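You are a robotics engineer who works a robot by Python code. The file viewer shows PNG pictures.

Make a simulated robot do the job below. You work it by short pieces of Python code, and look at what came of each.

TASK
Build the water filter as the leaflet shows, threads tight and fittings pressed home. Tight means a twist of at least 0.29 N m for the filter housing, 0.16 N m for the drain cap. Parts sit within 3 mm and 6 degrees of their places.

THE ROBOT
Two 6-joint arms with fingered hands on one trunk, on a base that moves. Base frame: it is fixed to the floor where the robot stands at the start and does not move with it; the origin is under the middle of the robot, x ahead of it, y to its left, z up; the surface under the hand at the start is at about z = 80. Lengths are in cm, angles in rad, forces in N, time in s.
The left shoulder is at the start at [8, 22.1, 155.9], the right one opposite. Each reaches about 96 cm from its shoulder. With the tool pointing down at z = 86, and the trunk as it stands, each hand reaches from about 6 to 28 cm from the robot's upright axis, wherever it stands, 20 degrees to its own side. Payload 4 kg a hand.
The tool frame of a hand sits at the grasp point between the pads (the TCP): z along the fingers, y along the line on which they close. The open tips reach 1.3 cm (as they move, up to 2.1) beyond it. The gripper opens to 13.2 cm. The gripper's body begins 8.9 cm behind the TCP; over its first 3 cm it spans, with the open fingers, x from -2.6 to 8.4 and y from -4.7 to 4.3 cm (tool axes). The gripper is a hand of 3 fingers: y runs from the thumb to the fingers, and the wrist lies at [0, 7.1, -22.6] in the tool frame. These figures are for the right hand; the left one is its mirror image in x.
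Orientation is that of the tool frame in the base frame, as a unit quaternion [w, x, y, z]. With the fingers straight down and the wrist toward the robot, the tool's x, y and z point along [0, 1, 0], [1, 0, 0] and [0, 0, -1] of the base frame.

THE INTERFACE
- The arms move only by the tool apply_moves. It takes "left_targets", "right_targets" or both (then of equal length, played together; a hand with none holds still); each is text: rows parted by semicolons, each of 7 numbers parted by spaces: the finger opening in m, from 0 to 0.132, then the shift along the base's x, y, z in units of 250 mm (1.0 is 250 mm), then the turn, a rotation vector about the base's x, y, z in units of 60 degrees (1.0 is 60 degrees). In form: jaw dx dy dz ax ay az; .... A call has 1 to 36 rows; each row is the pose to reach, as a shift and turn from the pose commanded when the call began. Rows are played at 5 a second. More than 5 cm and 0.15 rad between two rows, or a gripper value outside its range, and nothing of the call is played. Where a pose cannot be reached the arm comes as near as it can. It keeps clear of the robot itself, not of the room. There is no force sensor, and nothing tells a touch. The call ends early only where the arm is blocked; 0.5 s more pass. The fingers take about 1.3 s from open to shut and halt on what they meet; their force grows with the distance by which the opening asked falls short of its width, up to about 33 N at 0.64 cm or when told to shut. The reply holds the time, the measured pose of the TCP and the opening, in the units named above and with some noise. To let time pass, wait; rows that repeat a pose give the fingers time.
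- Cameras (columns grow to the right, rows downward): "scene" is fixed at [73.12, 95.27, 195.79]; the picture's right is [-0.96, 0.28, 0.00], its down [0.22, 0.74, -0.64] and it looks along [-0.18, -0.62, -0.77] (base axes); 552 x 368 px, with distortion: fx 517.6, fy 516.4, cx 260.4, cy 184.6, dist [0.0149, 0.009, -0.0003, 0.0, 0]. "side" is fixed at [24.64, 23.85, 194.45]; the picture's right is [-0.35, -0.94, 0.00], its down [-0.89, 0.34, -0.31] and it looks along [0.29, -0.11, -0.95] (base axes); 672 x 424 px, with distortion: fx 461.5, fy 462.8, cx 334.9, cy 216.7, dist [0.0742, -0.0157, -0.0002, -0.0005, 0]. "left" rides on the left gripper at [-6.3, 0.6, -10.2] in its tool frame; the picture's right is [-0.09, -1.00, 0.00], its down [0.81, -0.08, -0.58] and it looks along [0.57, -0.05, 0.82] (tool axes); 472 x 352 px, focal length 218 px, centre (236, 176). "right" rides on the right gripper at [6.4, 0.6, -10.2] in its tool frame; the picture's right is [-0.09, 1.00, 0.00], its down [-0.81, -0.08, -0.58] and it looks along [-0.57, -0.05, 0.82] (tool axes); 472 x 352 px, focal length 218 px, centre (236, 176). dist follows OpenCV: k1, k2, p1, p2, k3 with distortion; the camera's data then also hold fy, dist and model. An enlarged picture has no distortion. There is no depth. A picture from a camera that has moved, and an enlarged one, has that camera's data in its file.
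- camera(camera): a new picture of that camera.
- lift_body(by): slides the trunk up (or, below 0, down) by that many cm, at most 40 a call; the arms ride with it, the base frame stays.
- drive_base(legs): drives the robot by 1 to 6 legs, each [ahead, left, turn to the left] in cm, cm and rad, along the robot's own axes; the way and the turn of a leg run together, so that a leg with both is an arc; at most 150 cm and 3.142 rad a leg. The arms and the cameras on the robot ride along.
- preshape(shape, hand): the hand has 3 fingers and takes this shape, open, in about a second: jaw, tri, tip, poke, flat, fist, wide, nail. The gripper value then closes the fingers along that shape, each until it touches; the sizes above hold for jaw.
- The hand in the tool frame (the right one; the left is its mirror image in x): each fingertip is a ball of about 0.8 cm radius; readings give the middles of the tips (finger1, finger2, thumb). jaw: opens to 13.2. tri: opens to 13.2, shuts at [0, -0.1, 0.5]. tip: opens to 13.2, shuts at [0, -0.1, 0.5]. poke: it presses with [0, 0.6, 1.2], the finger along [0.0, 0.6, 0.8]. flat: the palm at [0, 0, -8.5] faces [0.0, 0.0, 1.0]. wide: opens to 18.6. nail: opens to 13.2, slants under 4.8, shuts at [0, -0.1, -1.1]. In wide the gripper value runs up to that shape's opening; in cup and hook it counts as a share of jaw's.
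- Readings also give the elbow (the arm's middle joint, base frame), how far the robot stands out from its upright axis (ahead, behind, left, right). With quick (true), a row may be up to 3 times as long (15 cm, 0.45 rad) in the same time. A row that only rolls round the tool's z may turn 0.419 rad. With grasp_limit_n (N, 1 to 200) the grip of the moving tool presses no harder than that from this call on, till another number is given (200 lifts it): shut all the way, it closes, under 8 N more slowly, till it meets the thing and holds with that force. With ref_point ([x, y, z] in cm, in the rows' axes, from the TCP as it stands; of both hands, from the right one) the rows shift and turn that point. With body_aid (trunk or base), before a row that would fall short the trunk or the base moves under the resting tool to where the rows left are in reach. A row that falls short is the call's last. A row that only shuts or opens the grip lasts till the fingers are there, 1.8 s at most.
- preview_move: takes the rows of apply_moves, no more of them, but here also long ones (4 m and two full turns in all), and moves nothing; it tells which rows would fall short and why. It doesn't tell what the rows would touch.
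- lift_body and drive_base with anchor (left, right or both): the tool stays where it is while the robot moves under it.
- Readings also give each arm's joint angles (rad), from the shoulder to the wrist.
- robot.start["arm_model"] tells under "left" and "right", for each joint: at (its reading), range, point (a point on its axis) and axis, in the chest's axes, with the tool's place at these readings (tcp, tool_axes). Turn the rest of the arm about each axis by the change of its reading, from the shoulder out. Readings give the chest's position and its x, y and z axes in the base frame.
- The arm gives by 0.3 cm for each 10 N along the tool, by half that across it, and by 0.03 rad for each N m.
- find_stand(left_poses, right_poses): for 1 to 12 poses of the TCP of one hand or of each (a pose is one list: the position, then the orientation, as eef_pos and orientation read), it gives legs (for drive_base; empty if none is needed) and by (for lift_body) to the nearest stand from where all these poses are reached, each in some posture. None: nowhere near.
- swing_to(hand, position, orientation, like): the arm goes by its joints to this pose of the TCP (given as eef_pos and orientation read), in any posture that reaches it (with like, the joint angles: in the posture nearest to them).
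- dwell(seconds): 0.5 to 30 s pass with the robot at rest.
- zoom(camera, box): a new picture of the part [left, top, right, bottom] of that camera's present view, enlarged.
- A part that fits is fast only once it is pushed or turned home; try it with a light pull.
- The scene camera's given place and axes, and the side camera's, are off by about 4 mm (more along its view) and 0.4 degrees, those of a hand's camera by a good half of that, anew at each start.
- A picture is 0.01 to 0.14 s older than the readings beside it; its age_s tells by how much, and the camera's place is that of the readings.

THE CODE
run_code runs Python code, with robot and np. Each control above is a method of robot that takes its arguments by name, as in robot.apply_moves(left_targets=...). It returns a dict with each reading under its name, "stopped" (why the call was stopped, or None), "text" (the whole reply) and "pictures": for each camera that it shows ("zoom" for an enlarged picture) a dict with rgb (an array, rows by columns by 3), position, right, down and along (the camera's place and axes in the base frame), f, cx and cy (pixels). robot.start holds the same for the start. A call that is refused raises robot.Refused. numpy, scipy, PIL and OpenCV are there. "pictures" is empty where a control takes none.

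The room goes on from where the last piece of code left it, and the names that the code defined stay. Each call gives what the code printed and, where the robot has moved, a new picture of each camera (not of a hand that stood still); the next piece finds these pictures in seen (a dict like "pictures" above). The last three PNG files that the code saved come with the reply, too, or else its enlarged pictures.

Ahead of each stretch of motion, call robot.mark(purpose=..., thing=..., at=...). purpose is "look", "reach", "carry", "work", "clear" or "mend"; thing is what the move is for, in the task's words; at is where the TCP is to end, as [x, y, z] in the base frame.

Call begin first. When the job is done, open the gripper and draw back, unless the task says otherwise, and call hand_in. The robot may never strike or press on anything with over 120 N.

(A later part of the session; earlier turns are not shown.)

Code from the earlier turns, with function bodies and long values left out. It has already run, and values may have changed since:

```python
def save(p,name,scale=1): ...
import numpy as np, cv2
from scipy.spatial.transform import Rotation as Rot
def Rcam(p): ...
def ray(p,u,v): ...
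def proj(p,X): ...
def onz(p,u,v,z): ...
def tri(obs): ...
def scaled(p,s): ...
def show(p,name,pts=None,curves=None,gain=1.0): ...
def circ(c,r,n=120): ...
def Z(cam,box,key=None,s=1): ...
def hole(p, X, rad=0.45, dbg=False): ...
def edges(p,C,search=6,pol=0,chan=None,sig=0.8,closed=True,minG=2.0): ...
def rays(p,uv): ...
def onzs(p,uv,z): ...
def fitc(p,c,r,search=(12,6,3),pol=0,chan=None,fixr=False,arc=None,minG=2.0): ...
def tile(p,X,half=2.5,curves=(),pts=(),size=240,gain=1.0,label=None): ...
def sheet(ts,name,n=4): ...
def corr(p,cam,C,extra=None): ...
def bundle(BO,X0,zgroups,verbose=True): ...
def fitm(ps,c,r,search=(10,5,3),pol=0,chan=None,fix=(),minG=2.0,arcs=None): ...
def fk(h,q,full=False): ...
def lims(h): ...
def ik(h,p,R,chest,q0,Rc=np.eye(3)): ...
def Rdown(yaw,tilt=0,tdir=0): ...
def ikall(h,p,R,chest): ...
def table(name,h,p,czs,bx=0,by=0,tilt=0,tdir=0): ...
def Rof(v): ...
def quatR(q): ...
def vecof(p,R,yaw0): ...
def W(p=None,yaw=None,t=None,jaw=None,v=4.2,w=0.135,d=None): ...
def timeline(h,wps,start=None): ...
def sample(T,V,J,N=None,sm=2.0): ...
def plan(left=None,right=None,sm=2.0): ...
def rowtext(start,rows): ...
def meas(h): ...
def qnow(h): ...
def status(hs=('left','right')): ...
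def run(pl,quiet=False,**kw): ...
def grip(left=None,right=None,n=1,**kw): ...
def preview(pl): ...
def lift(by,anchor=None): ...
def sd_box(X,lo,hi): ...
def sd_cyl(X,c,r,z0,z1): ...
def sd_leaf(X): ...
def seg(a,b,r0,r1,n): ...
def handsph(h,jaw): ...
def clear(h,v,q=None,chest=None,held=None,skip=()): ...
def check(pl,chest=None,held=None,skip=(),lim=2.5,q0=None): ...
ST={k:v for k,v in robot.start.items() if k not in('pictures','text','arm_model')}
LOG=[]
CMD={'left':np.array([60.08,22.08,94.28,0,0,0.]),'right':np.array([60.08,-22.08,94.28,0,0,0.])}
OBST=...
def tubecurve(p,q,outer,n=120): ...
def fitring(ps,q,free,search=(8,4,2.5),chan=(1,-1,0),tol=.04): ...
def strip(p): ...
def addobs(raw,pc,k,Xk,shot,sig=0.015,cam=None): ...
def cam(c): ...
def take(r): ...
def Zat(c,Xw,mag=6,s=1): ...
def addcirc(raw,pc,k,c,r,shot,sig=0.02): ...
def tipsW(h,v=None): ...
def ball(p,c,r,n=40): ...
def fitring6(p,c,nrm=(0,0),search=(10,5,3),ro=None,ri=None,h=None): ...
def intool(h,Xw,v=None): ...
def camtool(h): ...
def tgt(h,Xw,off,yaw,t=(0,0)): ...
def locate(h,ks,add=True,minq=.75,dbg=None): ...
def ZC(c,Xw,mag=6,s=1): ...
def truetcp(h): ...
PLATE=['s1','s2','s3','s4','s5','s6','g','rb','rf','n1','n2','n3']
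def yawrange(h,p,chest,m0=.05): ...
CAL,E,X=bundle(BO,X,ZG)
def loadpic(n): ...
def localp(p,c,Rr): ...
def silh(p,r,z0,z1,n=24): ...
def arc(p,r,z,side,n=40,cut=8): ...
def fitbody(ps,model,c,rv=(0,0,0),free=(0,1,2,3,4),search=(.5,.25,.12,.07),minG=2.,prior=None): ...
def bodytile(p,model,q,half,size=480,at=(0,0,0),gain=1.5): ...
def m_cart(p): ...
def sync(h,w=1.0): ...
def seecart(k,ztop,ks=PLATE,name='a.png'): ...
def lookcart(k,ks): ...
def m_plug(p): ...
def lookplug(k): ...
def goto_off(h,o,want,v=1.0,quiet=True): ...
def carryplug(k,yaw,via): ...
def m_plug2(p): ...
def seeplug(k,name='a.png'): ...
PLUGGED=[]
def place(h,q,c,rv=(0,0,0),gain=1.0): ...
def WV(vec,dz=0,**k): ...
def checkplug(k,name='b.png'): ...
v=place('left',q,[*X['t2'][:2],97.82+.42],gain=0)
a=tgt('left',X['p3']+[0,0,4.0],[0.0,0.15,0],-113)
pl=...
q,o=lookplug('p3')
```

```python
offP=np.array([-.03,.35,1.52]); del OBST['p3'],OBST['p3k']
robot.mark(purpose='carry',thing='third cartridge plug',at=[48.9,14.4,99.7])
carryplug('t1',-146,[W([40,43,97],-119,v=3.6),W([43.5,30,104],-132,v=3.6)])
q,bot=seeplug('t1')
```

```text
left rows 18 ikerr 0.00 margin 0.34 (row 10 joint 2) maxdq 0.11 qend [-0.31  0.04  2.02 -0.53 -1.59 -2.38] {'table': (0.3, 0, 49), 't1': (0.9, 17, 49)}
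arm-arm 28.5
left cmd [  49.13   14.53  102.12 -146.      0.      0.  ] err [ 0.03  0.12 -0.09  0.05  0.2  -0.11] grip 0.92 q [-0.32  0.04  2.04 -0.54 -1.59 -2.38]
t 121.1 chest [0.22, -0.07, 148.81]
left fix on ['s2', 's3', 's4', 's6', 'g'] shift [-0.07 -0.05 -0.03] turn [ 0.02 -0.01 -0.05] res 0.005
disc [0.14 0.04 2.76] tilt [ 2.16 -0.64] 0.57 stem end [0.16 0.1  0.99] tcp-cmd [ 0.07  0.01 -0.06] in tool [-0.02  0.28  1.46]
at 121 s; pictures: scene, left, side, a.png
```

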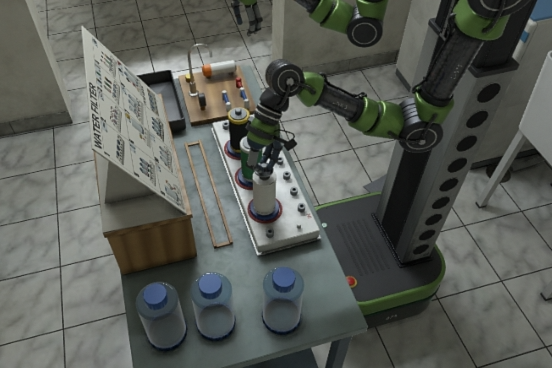

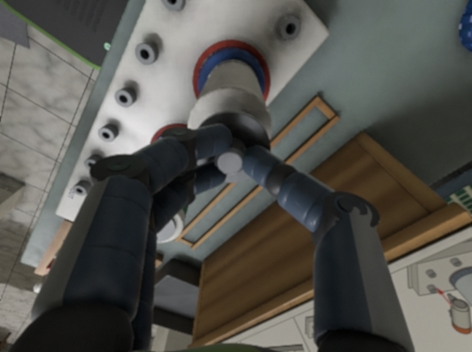

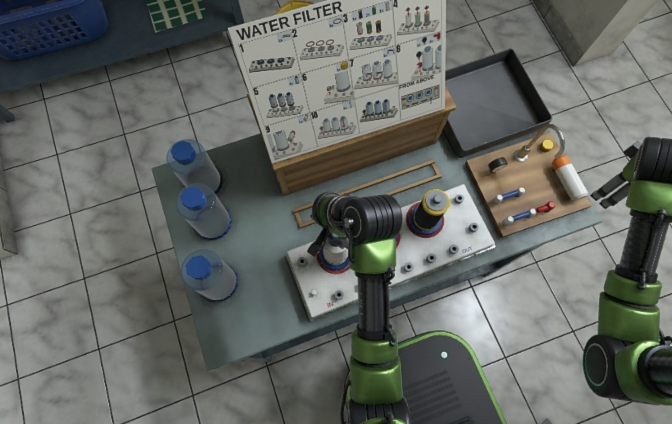

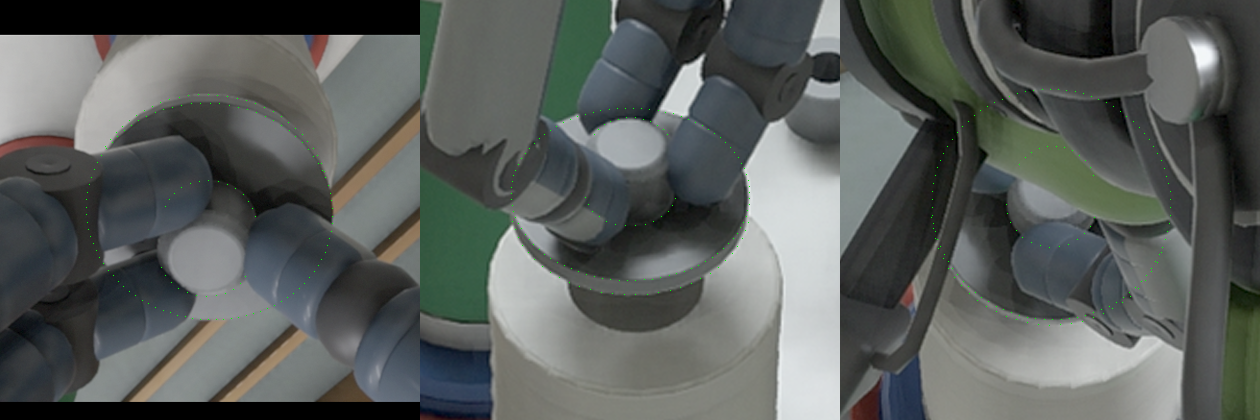

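```python
v=place('left',q,[*X['t1'][:2]+[.02,0],97.82+.42],gain=.6)
run(plan(left=[WV(v,1.6,v=.7,w=.04),WV(v,-.35,v=.55)],sm=1.5))
q,bot=seeplug('t1',name='c.png')
ts=[]
for k in('h3','h1'):
    c0=X[k]-[0,0,9.5]
    for c in('side','scene'): ts.append(tile(ZC(c,c0,3.6),c0,11,[circ(X[k],2.4),circ([*X[k][:2],80],4.8),circ([*X[k][:2],96.3],4.2)],size=640,gain=1.7))
sheet(ts,'a.png',2)
```

```text
left cmd [  49.03   14.53   99.41 -146.     -1.3     0.39] err [ 0.22 -0.    0.17  0.05  0.12 -0.15] grip 0.99 q [-0.3   0.01  1.99 -0.51 -1.53 -2.34]
t 123.0 chest [0.05, -0.12, 148.87]
left fix on ['s2', 's3', 's4', 's5', 's6', 'g'] shift [-0.03 -0.09  0.09] turn [-0.06 -0.08 -0.05] res 0.007
disc [ 0.03 -0.04  0.33] tilt [ 2.51 -1.68] 0.51 stem end [ 0.08  0.04 -1.44] tcp-cmd [0.01 0.01 0.27] in tool [0.06 0.25 1.52]
at 123 s; pictures: scene, left, side, c.png, a.png
```

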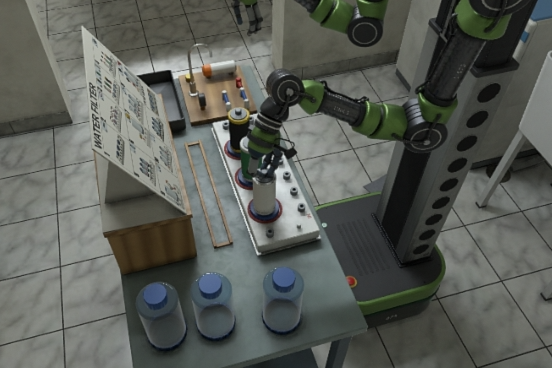

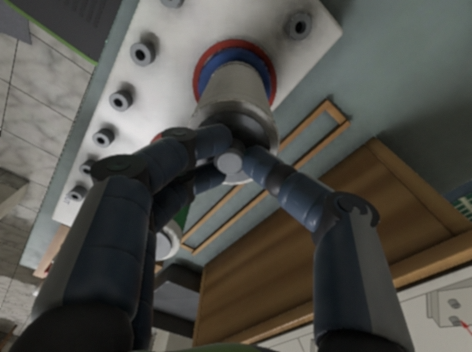

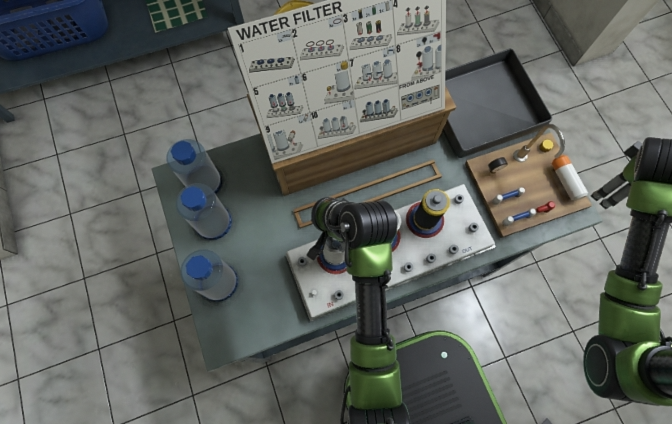

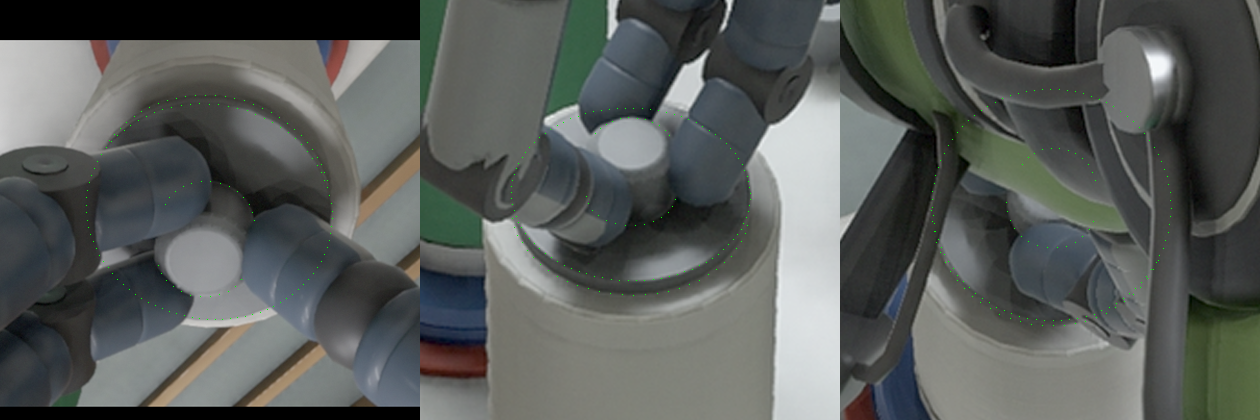

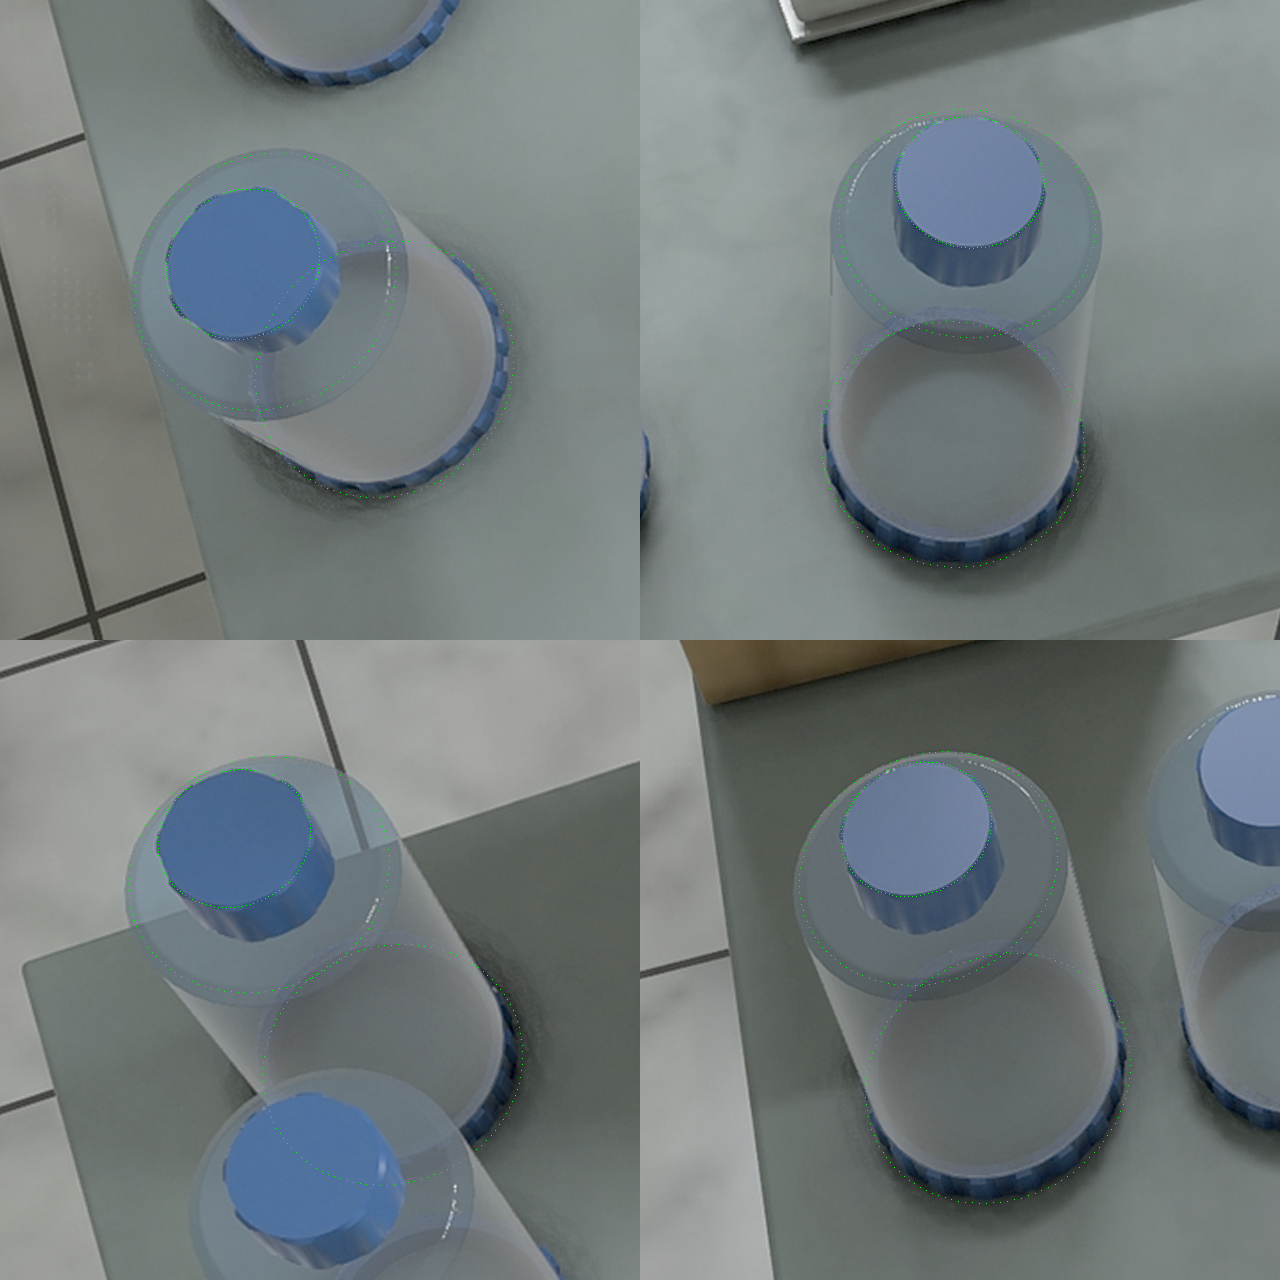

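```python
HH=18.88
def m_hous(p): return [circ([0,0,0],2.33,50),arc(p,RCOL,-HH,'near',60)]+silh(p,RBH,-5,-16,30)
ps=[ZC(c,X['h3']-[0,0,9.5],3.6) for c in('side','scene')]
RCOL=4.6
for RBH in(4.25,4.3,4.35,4.4,4.45): q,s=fitbody(ps,m_hous,X['h3'],search=(.12,.08),minG=1); print(RBH,q[:3]-X['h3'],np.degrees(q[3:5]),s)
RBH=4.35
for RCOL in(4.5,4.55,4.6,4.65,4.7): q,s=fitbody(ps,m_hous,X['h3'],search=(.12,.08),minG=1); print(RCOL,q[:3]-X['h3'],np.degrees(q[3:5]),s)
PLUGGED.append('t1'); OBST['t1p']=('cyl',X['t1'],2.4,97,98.3); OBST['t1k']=('cyl',X['t1'],.9,97,99.75)
a=tgt('left',X['h1']+[0,0,13.0],[0.03,0.25,0],-142)
pl=plan(left=[W(d=[0,0,4.2],v=1.6,jaw=3.0),W([58,25,109],-143,(0,0),v=4,jaw=7.4),W([*a[:2]+[-3,-1.5],112],-142,v=4),W(a,v=2)])
qe=check(pl,lim=3); preview(pl)
print(ik('left',a-[0,0,13.6],Rof(np.r_[a,-142,0,0]),np.array(ST['chest position'])-[0,0,10],qe))
```

```text
4.25 [ 0.02  0.   -0.01] [ 0.07 -0.06] 0.39
4.3 [ 0.02  0.   -0.01] [ 0.07 -0.07] 0.39
4.35 [ 0.02  0.   -0.01] [ 0.08 -0.06] 0.39
4.4 [ 0.02  0.   -0.01] [-0.06 -0.14] 0.51
4.45 [ 0.02  0.   -0.01] [ 0.11 -0.02] 0.65
4.5 [0.01 0.01 0.02] [0.06 0.49] 0.41
4.55 [0.01 0.01 0.01] [0.31 0.36] 0.45
4.6 [ 0.02  0.   -0.01] [ 0.08 -0.06] 0.39
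4.65 [0.01 0.01 0.02] [ 0.03 -0.1 ] 0.43
4.7 [0.01 0.01 0.04] [-0.01 -0.14] 0.35
left rows 16 ikerr 0.00 margin 0.33 (row 11 joint 5) maxdq 0.20 qend [ 0.2   1.03  0.68 -0.33 -1.1  -2.62] {'t1': (0.5, 0, 20), 't1p': (0.1, 0, 20), 't1k': (0.7, 0, 0)}
arm-arm 28.7
every row is in reach
left fingertips at the last pose, as now bent (base frame): [[78.8, 40.2, 111.2], [80.2, 38.3, 111.2], [81.3, 40.7, 111.4]]
(array([ 0.2 ,  1.04,  0.57, -0.35, -1.  , -2.58]), np.float64(1.7157468514156858e-05), array([1.67, 1.13, 0.54, 2.51, 1.01, 0.42]))
at 123 s; pictures: scene, side, 543_zoom.png, 544_zoom.png
```

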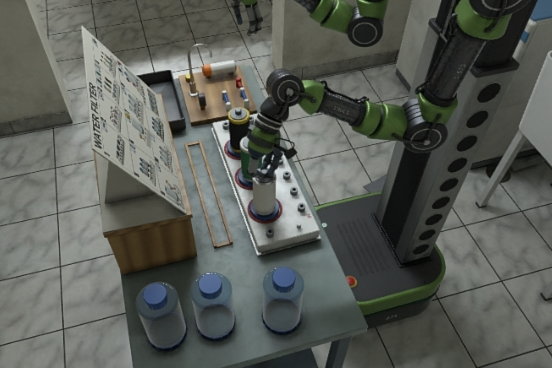

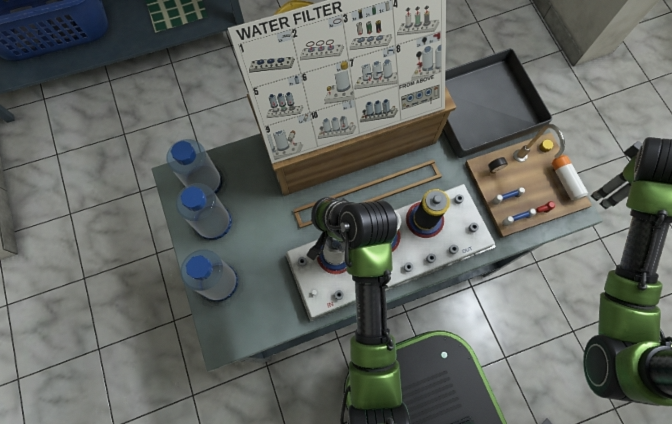

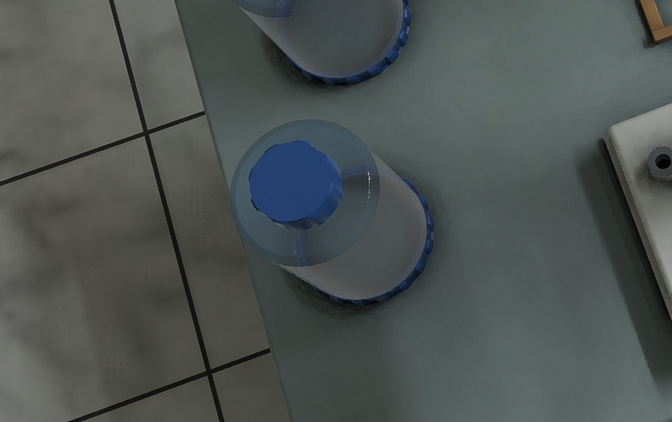

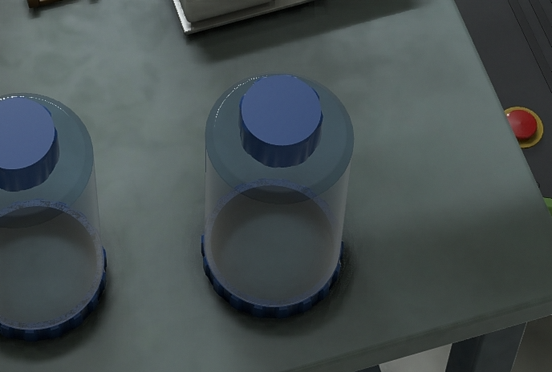

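```python
RBH=4.46; RCOL=4.63
robot.mark(purpose='clear',thing='third cartridge plug',at=[49,14.5,103.5])
run(plan(left=[W(d=[0,0,.3],v=.5,jaw=3.0)],sm=1),quiet=True)
pl=plan(left=[W(d=[0,0,4.2],v=1.6,jaw=3.0),W([58,25,109],-143,(0,0),v=4,jaw=7.4),W([*a[:2]+[-3,-1.5],112],-142,v=3.6),W(a,v=1.8)])
robot.mark(purpose='reach',thing='first filter housing',at=[80.3,39.9,98.3])
run(pl)
checkplug('t1')
lift(-10)
def m_knob(p): return [circ([0,0,0],2.33,60)]
def lookhous(k,name='a.png'):
    c=X[k]; p=ZC('left',c,2.2); q,s=fitbody([p],m_knob,c,free=(0,1,2),minG=1); o=intool('left',q[:3],np.r_[truetcp('left'),CMD['left'][3:]])
    print('housing',q[:3]-c,s,'in tool',o,'tcp-cmd',truetcp('left')-CMD['left'][:3]); sheet([bodytile(p,m_knob,q,5,gain=1.6)],name); return q,o
q,o=lookhous('h1')
```

```text
left cmd [  80.3    39.87  111.86 -142.      0.      0.  ] err [ 0.04 -0.   -0.19 -0.05 -0.16  0.2 ] grip 7.43 q [ 0.2   0.99  0.77 -0.32 -1.14 -2.64]
t 128.7 chest [0.52, 0.0, 148.88]
t1 plug [ 0.04 -0.07  0.4 ] [0.01 0.02] 0.79
left cmd [  80.3    39.87  101.86 -142.      0.      0.  ] err [ 0.1   0.04 -0.11 -0.1  -0.16  0.2 ] grip 7.43 q [ 0.2   1.    0.76 -0.32 -1.14 -2.64]
right cmd [ 38. -43.  93. 110.   0.   0.] err [-0.11  0.    0.07  0.15 -0.02  0.11] grip 5.07 q [ 0.48 -0.11  2.23 -0.45 -1.56 -2.53]
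t 130.4 chest [0.42, -0.09, 138.91]
housing [-0.03  0.31  0.31] 0.63 in tool [-0.22  0.32  2.71] tcp-cmd [0.18 0.15 0.01]
at 130 s; pictures: scene, right, left, side, b.png, a.png
```

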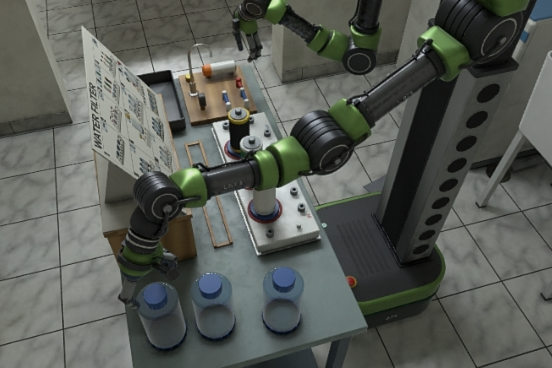

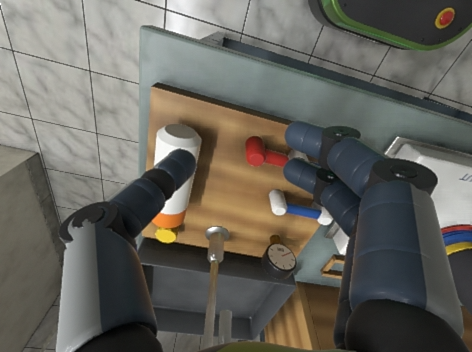

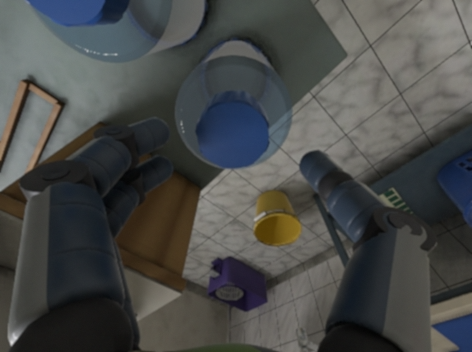

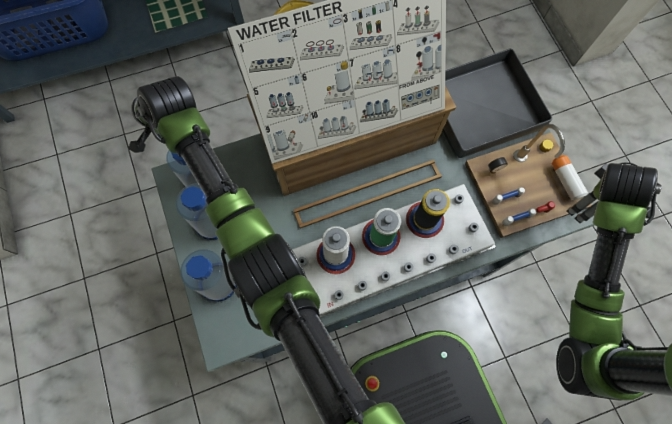

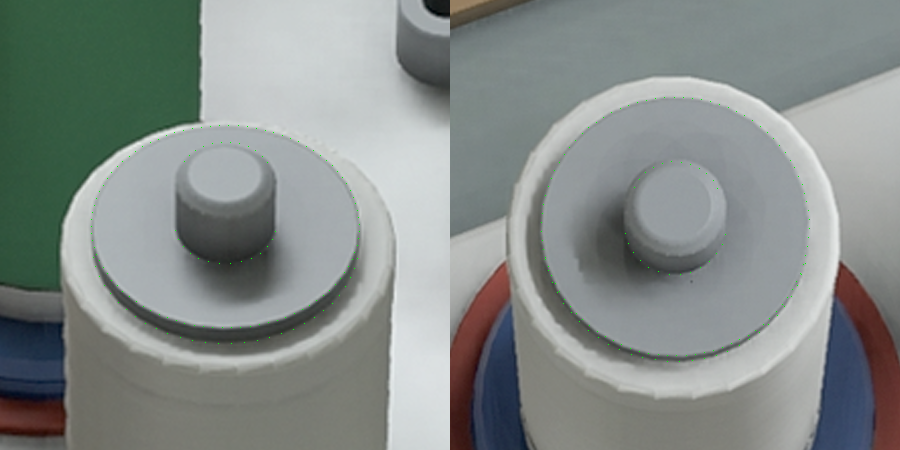

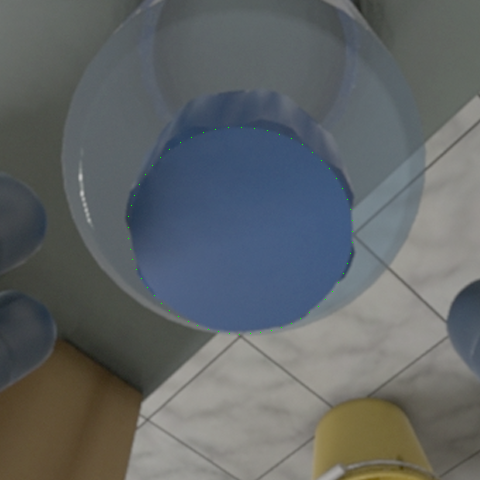

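```python
locate('right',['s6','rf','rb','s5'],add=False,dbg='c.png')
RBRD={k:ZC('right',Xw,m) for k,Xw,m in [('gauge',[55.7,-31.3,86],5),('tap',[57.5,-39,85],4),('cap',[58,-47.5,84],6),('j1',[47.6,-32,84.5],4),('valve',[41.7,-39,84.5],4),('post',[47,-47.3,86],2.5)]}
def lookhous(k,name='a.png'):
    c=X[k]; p=ZC('left',c,2.2); q,s=fitbody([p],m_knob,c,free=(0,1),minG=1); o=intool('left',q[:3],np.r_[truetcp('left'),CMD['left'][3:]])
    print('housing',q[:3]-c,s,'in tool',o,'tcp-cmd',truetcp('left')-CMD['left'][:3]); sheet([bodytile(p,m_knob,q,5,gain=1.6)],name); return q,o
q,o=lookhous('h1')
goto_off('left',o,[.03,.25,-.6],1.1)
q,o=lookhous('h1')
assert np.abs(o[:2]-[0,.25]).max()<.4
grip(left=3.0,grasp_limit_n=33); print(ST['left_fingertips'])
q,o=lookhous('h1')
```

```text
right no fix
housing [0.05 0.26 0.  ] 0.6 in tool [-0.13  0.29  3.01] tcp-cmd [0.18 0.15 0.01]
housing [0.06 0.17 0.  ] 0.87 in tool [-0.06  0.16 -0.67] tcp-cmd [ 0.17 -0.06 -0.06]
left cmd [  80.17   39.98   98.25 -142.      0.      0.  ] err [ 0.11 -0.15 -0.2  -0.05 -0.26  0.25] grip 4.29 q [ 0.2   0.99  0.68 -0.33 -1.05 -2.61]
t 133.5 chest [0.39, 0.08, 138.96]
[[-1.18, 2.86, 0.46], [1.22, 2.87, 0.51], [-0.04, -2.76, 0.33]]
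housing [-0.05  0.09  0.  ] 0.75 in tool [ 0.03  0.33 -0.82] tcp-cmd [ 0.14  0.03 -0.21]
at 134 s; pictures: scene, left, side, c.png, a.png
```

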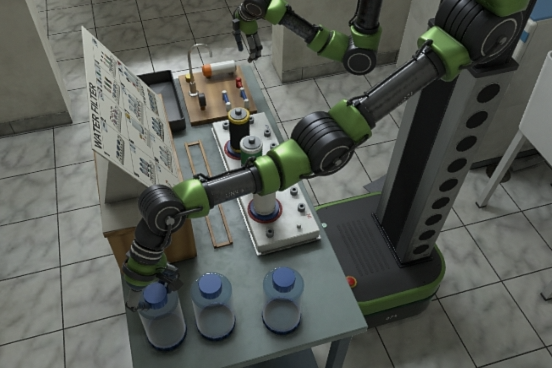

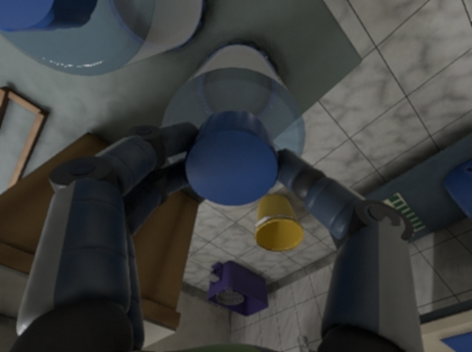

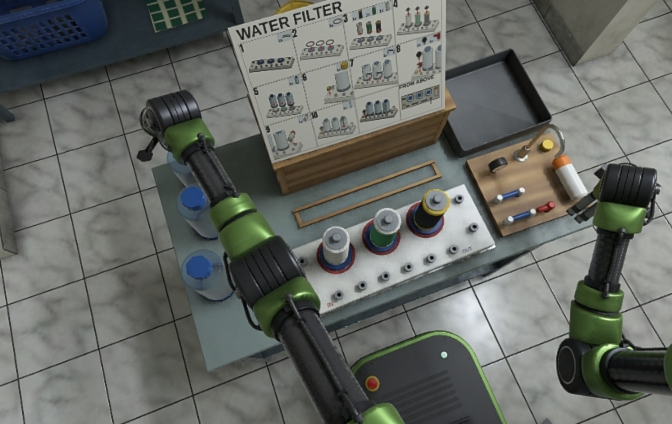

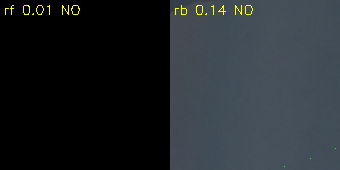

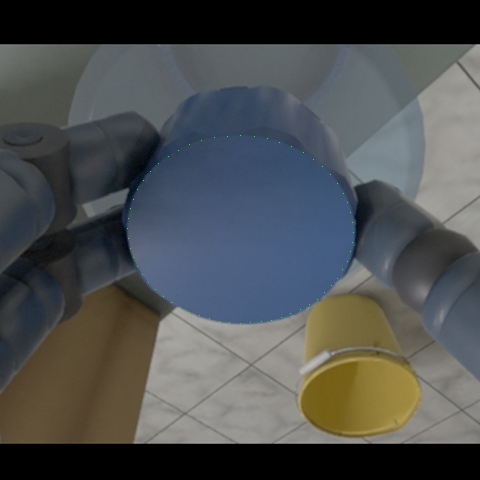

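```python
offH=np.array([.03,.3,-.7]); del OBST['h1'],OBST['h1k']
robot.mark(purpose='carry',thing='first filter housing',at=[49.4,-9.5,103.3])
lift(19.6)
heldH=np.vstack([seg([0,.3,6],[0,.3,13.7],4.5,4.5,4),np.c_[circ([0,.3,17.6],4.2,14),np.full(14,.5)]])
a=tgt('left',[*X['n3'][:2],101.3+HH],offH,-165)
pl=plan(left=[W(d=[-2,-.8,3.2],v=2.2),W([63,31,121.6],-143,v=3.6),W([57,10,121.6],-155,v=3.8),W([*a[:2]+[.8,2],121],-164,v=3.4),W(a,-165,v=1.3)])
check(pl,held=heldH,lim=3.5)
c=truetcp('left')+Rof(CMD['left'])@offH; ps=[ZC('scene',c-[0,0,9.5],3)]; ps.append(ZC('left',c,1.5))
q,s=fitbody(ps,m_hous,c,minG=1); print(q[:3]-c,np.degrees(q[3:5]),s); sheet([bodytile(p,m_hous,q,12,at=(0,0,-8),size=560) for p in ps],'a.png')
```

```text
left cmd [  80.17   39.98  117.85 -142.      0.      0.  ] err [ 0.05 -0.   -0.3   0.05 -0.1   0.05] grip 4.26 q [ 0.2   0.98  0.69 -0.33 -1.05 -2.61]
right cmd [ 38.  -43.  112.6 110.    0.    0. ] err [-0.03  0.14 -0.1   0.15 -0.02  0.11] grip 5.07 q [ 0.48 -0.12  2.23 -0.45 -1.56 -2.53]
t 136.4 chest [0.5, 0.05, 158.42]
left rows 22 ikerr 0.00 margin 0.24 (row 17 joint 4) maxdq 0.21 qend [-0.77  0.4   1.79 -0.59 -1.74 -2.35] {'t3p': (3.0, 21, 40), 't3k': (1.5, 21, 40), 't2k': (3.4, 16, 47)}
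arm-arm 15.9
[-0.04  0.09  0.48] [ 0.58 -0.96] 0.6
at 136 s; pictures: scene, right, left, side, a.png
```

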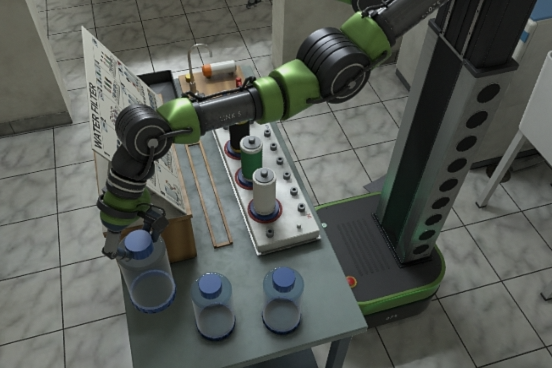

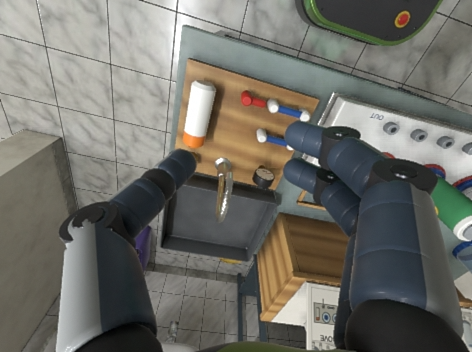

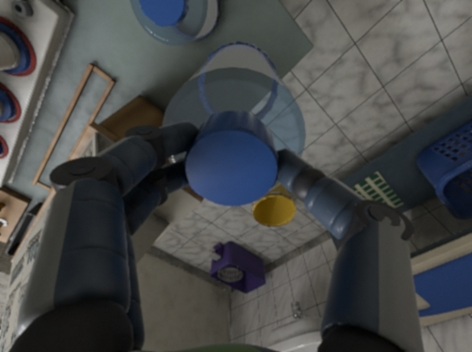

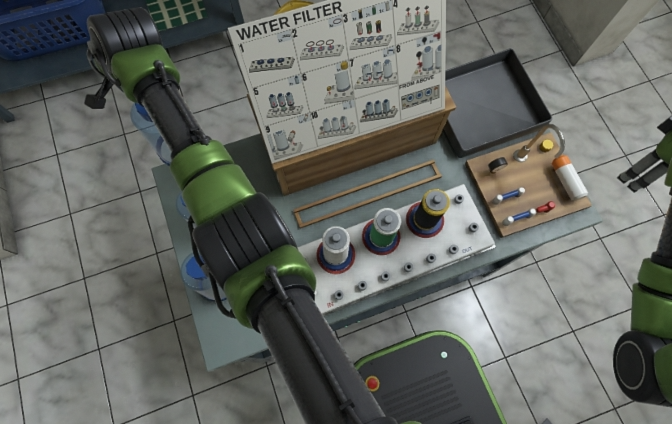

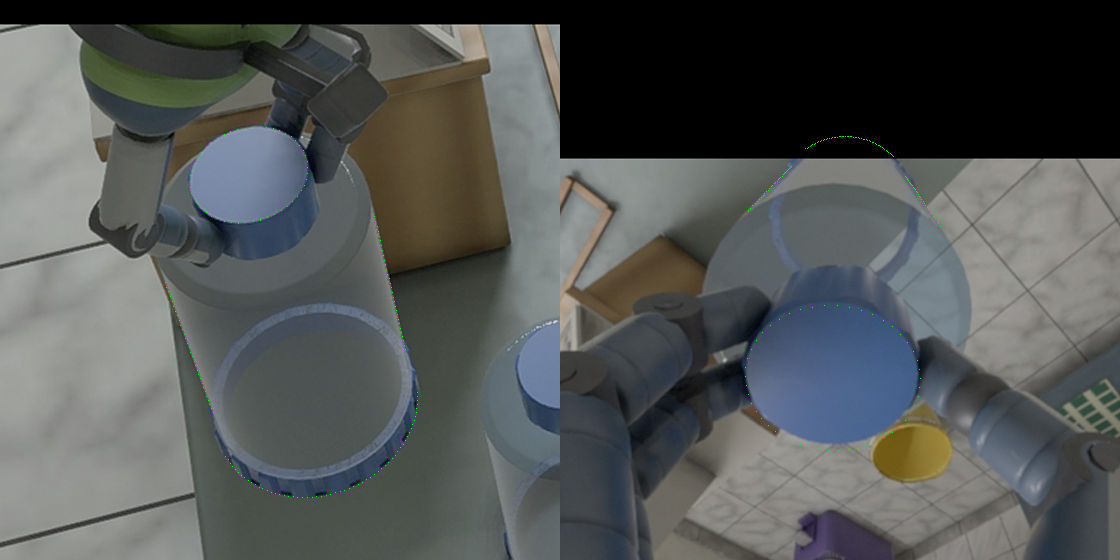

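```python
run(pl)
def m_hous(p):
    hand=np.linalg.norm(p['position'])<30
    top=[arc(p,2.33,0,'near',30),arc(p,2.39,0,'far',40)] if hand else [circ([0,0,0],2.34,50)]
    return top+[arc(p,RCOL,-HH,'near',60)]+silh(p,RBH,-5,-16,30)
def seehous(k,name='a.png',cams=('scene','side','left'),c=None,rv=(0,0,0),fix=True):
    if fix: locate('left',[s for s in PLATE if s[0]!='n'],add=False)
    c=truetcp('left')+Rof(CMD['left'])@offH if c is None else c
    ps=[ZC(cc,c-[0,0,9.5] if cc!='left' else c-[0,0,4],3.3 if cc!='left' else 1.6) for cc in cams]
    q,s=fitbody(ps,m_hous,c,rv,search=(.4,.2,.12,.08),minG=1); bot=q[:3]+Rot.from_rotvec(q[3:]).apply([0,0,-HH])
    print('top',q[:3]-[*X[k][:2],0],'tilt',np.degrees(q[3:5]),s,'bottom',bot-[*X[k][:2],0],'tcp-cmd',truetcp('left')-CMD['left'][:3],'in tool',intool('left',q[:3],np.r_[truetcp('left'),CMD['left'][3:]]))
    sheet([bodytile(p,m_hous,q,11,at=(0,0,-9),size=470) if cc!='left' else bodytile(p,m_hous,q,8,at=(0,0,-4),size=470) for p,cc in zip(ps,cams)],name); return q,bot
q,bot=seehous('n3')
```

```text
left cmd [  49.47   -9.5   119.48 -165.      0.      0.  ] err [ 0.05 -0.17 -0.05 -0.05  0.12  0.34] grip 4.21 q [-0.77  0.39  1.79 -0.59 -1.75 -2.35]
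t 141.9 chest [0.38, -0.13, 158.44]
left fix on ['s5', 's6', 'rf'] shift [-0.09 -0.03 -0.04] turn [ 0.01 -0.12  0.01] res 0.005
top [  0.09  -0.11 120.18] tilt [ 0.38 -0.89] 0.56 bottom [  0.38   0.02 101.3 ] tcp-cmd [-0.01 -0.13 -0.19] in tool [ 0.04  0.2  -0.89]
at 142 s; pictures: scene, left, side, a.png
```

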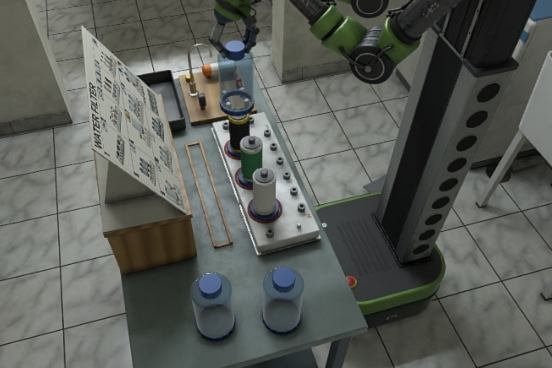

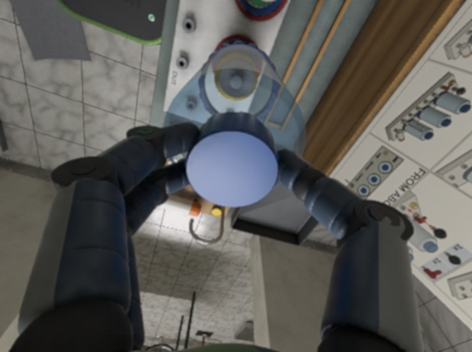

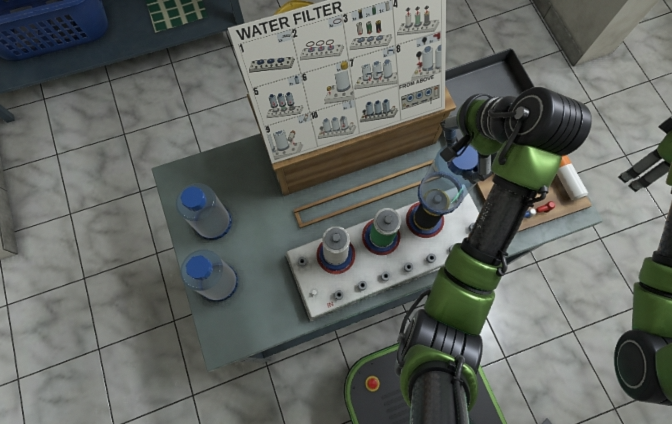

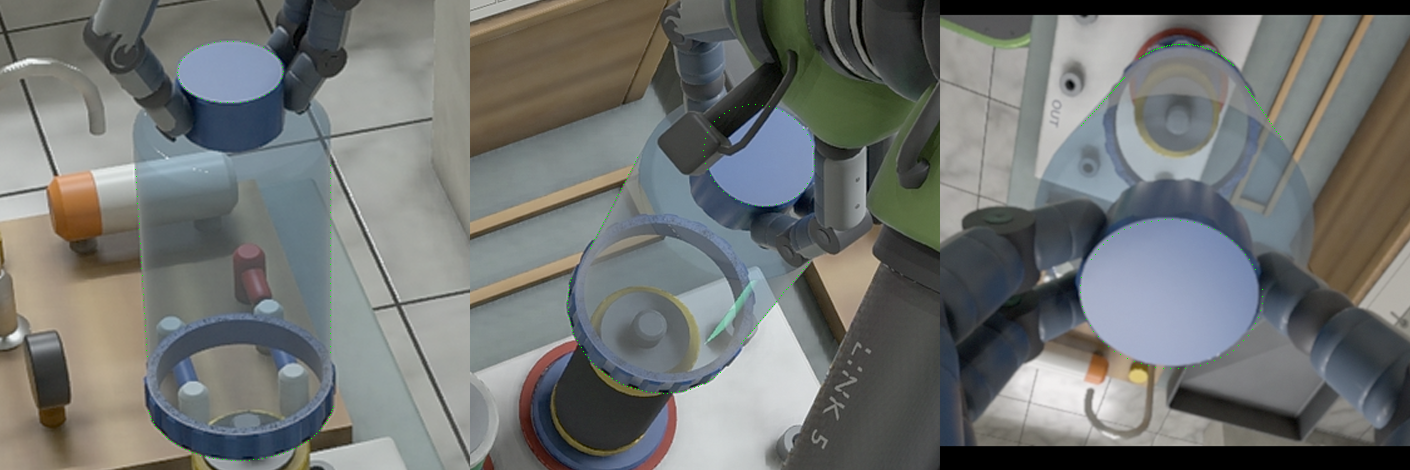

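```python
def about(v,c,dyaw,dz=0):
    D=Rot.from_euler('z',dyaw,degrees=True).as_matrix(); c=np.array([c[0],c[1],0.])
    return vecof(c+D@(v[:3]-c)+[0,0,dz],D@Rof(v),v[3]+dyaw)
def lower_housing(k,q,bot,yaw1,zb=86.3):
    v0=place('left',q,[*X[k][:2],q[2]]); dz=zb-bot[2]; dy=yaw1-v0[3]
    wps=[WV(v0,-1.0,v=.8,w=.02)]+[WV(about(v0,X[k],dy*f**1.3,-1+(dz+1)*f),v=2.0 if f<.9 else 1.2,w=.12) for f in np.linspace(.125,1,8)]
    pl=plan(left=wps); check(pl,lim=2); return pl
pl=lower_housing('n3',q,bot,-110)
run(pl)
q,bot=seehous('n3')
```

```text
left rows 12 ikerr 0.00 margin 0.07 (row 11 joint 4) maxdq 0.12 qend [-0.77  0.45  1.25 -0.66 -1.94 -1.32] {}
arm-arm 13.1
left cmd [  49.12   -9.34  104.47 -110.     -0.94    0.2 ] err [ 0.11 -0.02 -0.24  0.08  0.19  0.17] grip 4.19 q [-0.77  0.45  1.26 -0.67 -1.94 -1.32]
t 144.9 chest [0.37, -0.12, 158.44]
left fix on ['rb', 'rf'] shift [-0.08  0.02 -0.02] turn [ 0.06 -0.    0.01] res 0.001
top [  0.02   0.1  105.07] tilt [-0.14  0.21] 0.57 bottom [-0.05  0.05 86.19] tcp-cmd [ 0.12 -0.07 -0.14] in tool [ 0.01  0.12 -0.74]
at 145 s; pictures: scene, left, side, a.png
```

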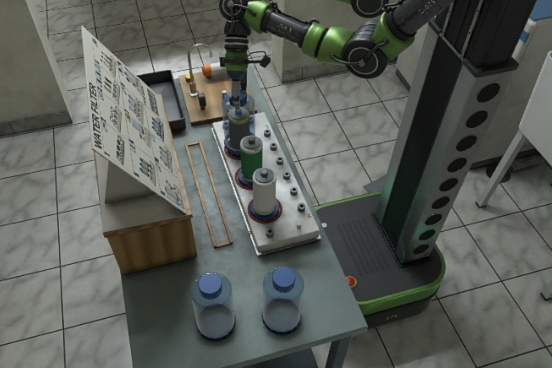

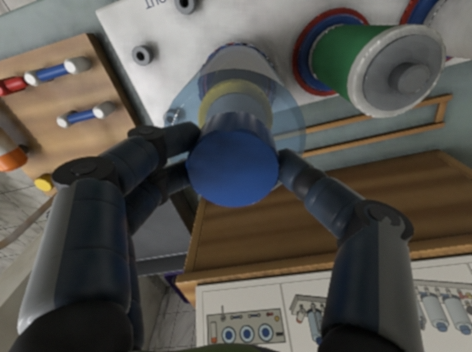

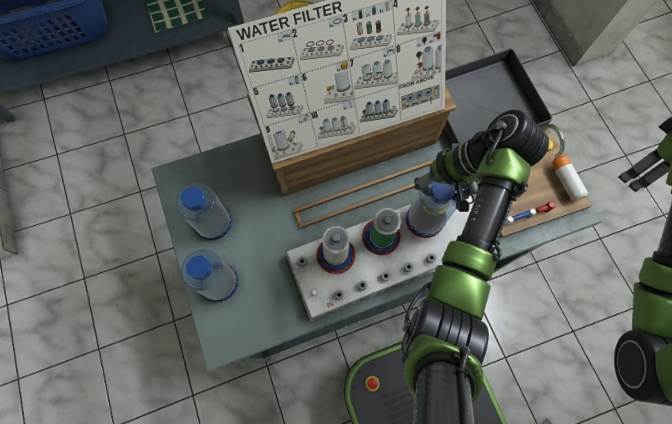

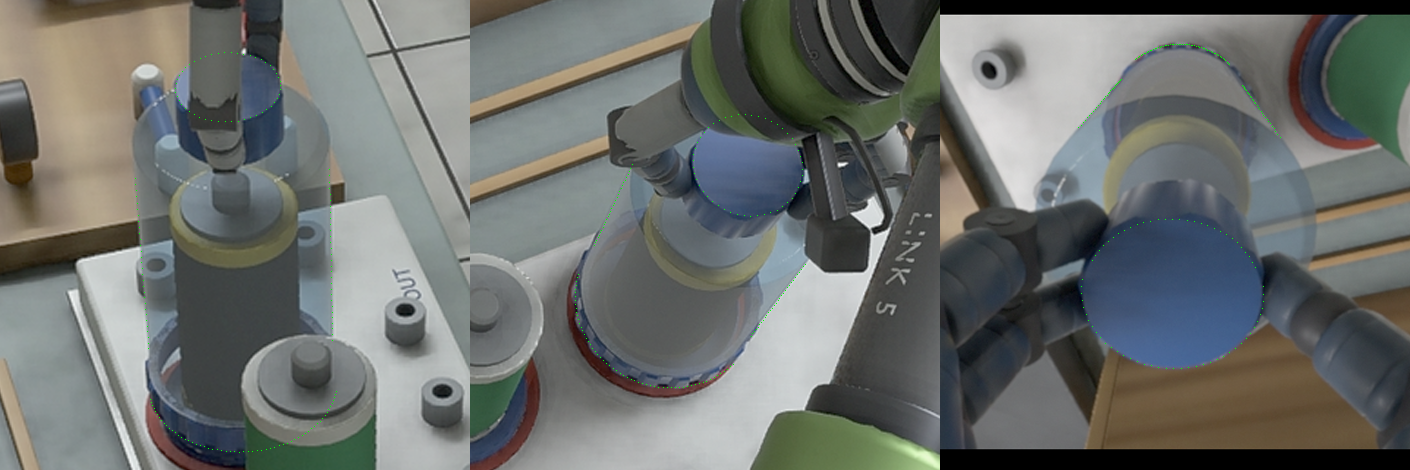

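```python
run(plan(left=[W(d=[.02,-.06,-.5],v=.5),W(d=[0,0,-.95],v=.4)],sm=1.2))
q,bot=seehous('n3')
```

```text
left cmd [  49.14   -9.4   103.02 -110.     -0.94    0.2 ] err [-0.11 -0.14  0.29 -0.15  0.17  0.06] grip 4.22 q [-0.77  0.45  1.23 -0.66 -1.92 -1.3 ]
t 146.2 chest [0.11, -0.08, 158.37]
left fix on ['rb', 'rf'] shift [-0.07  0.    0.04] turn [ 0.03 -0.03  0.01] res 0.004
top [  0.02  -0.02 104.2 ] tilt [-0.13  0.08] 0.55 bottom [-0.   -0.06 85.32] tcp-cmd [ 0.1  -0.1   0.34] in tool [ 0.02  0.14 -0.84]
at 146 s; pictures: scene, left, side, a.png
```

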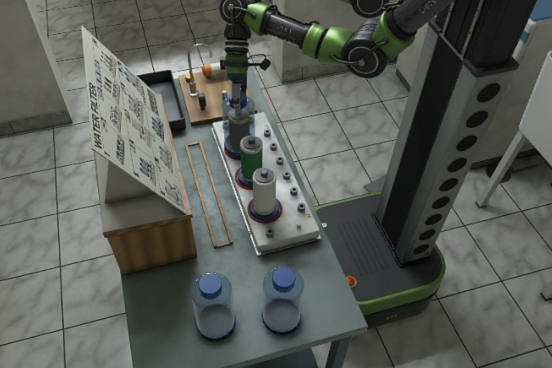

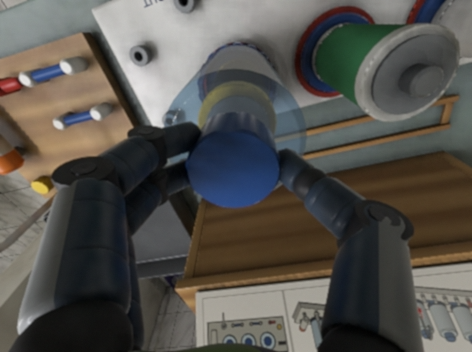

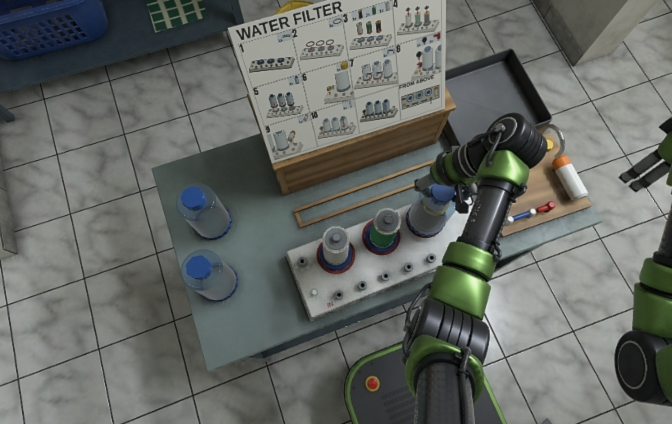

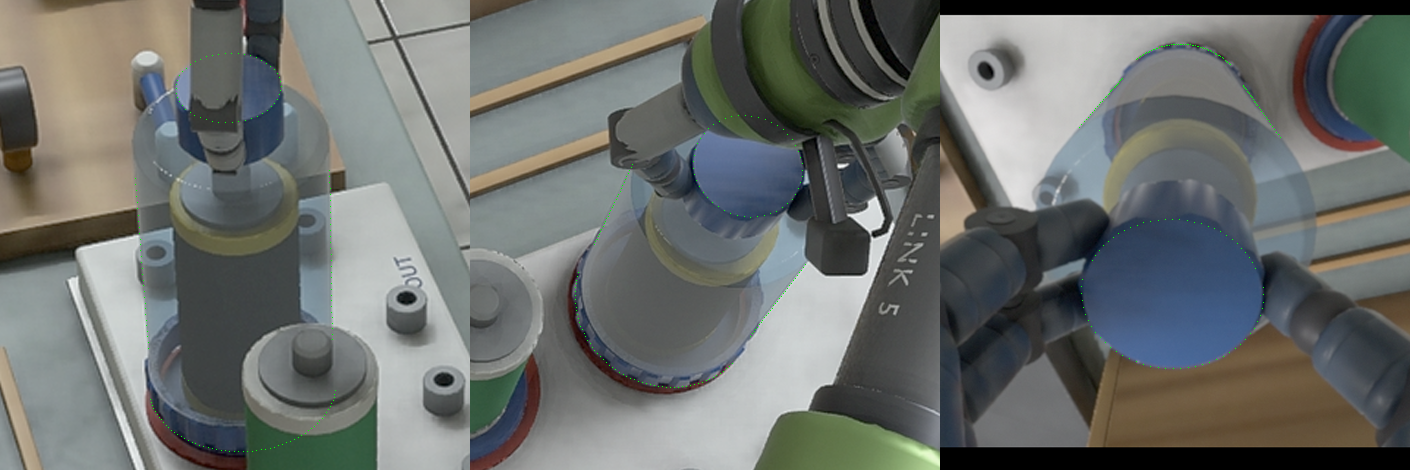

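```python
def turnplan(h,c,dyaw,dz=0,w=.14,sm=1.6):
    n=max(2,int(abs(dyaw)//12)+1); v0=CMD[h].copy()
    return plan(**{h:[WV(about(v0,c,dyaw*f,dz*f),w=w) for f in np.linspace(1/n,1,n)]},sm=sm)
robot.mark(purpose='work',thing='first filter housing',at=[49.2,-9.5,103])
pl=turnplan('left',X['n3'],-90,0); check(pl,lim=2)
run(pl); print(ST['left_fingertips'],[l for l in LOG[-1].split('\n') if 'allow' in l])
q,bot=seehous('n3')
```

```text
left rows 13 ikerr 0.00 margin 0.13 (row 0 joint 4) maxdq 0.15 qend [-0.69  0.21  1.55 -0.23 -1.13 -2.77] {}
arm-arm 14.3
left cmd [  49.39   -9.56  103.02 -200.      0.2     0.94] err [ 0.01 -0.02  0.22  0.05 -0.22 -0.12] grip 4.22 q [-0.7   0.21  1.58 -0.24 -1.14 -2.76]
t 149.3 chest [0.03, 0.01, 158.46]
[[-1.15, 2.66, 0.46], [1.13, 2.72, 0.39], [-0.04, -2.76, 0.33]] ["left joints allow a turn about the tool's z of: [0.175, -1.745]"]
left fix on ['s4', 's5'] shift [-0.01 -0.01  0.04] turn [ 0.    0.   -0.04] res 0.007
top [  0.02   0.06 104.18] tilt [ 0.05 -0.04] 0.52 bottom [ 0.03  0.08 85.3 ] tcp-cmd [-0.11 -0.    0.23] in tool [ 0.02  0.1  -0.93]
at 149 s; pictures: scene, left, side, a.png
```

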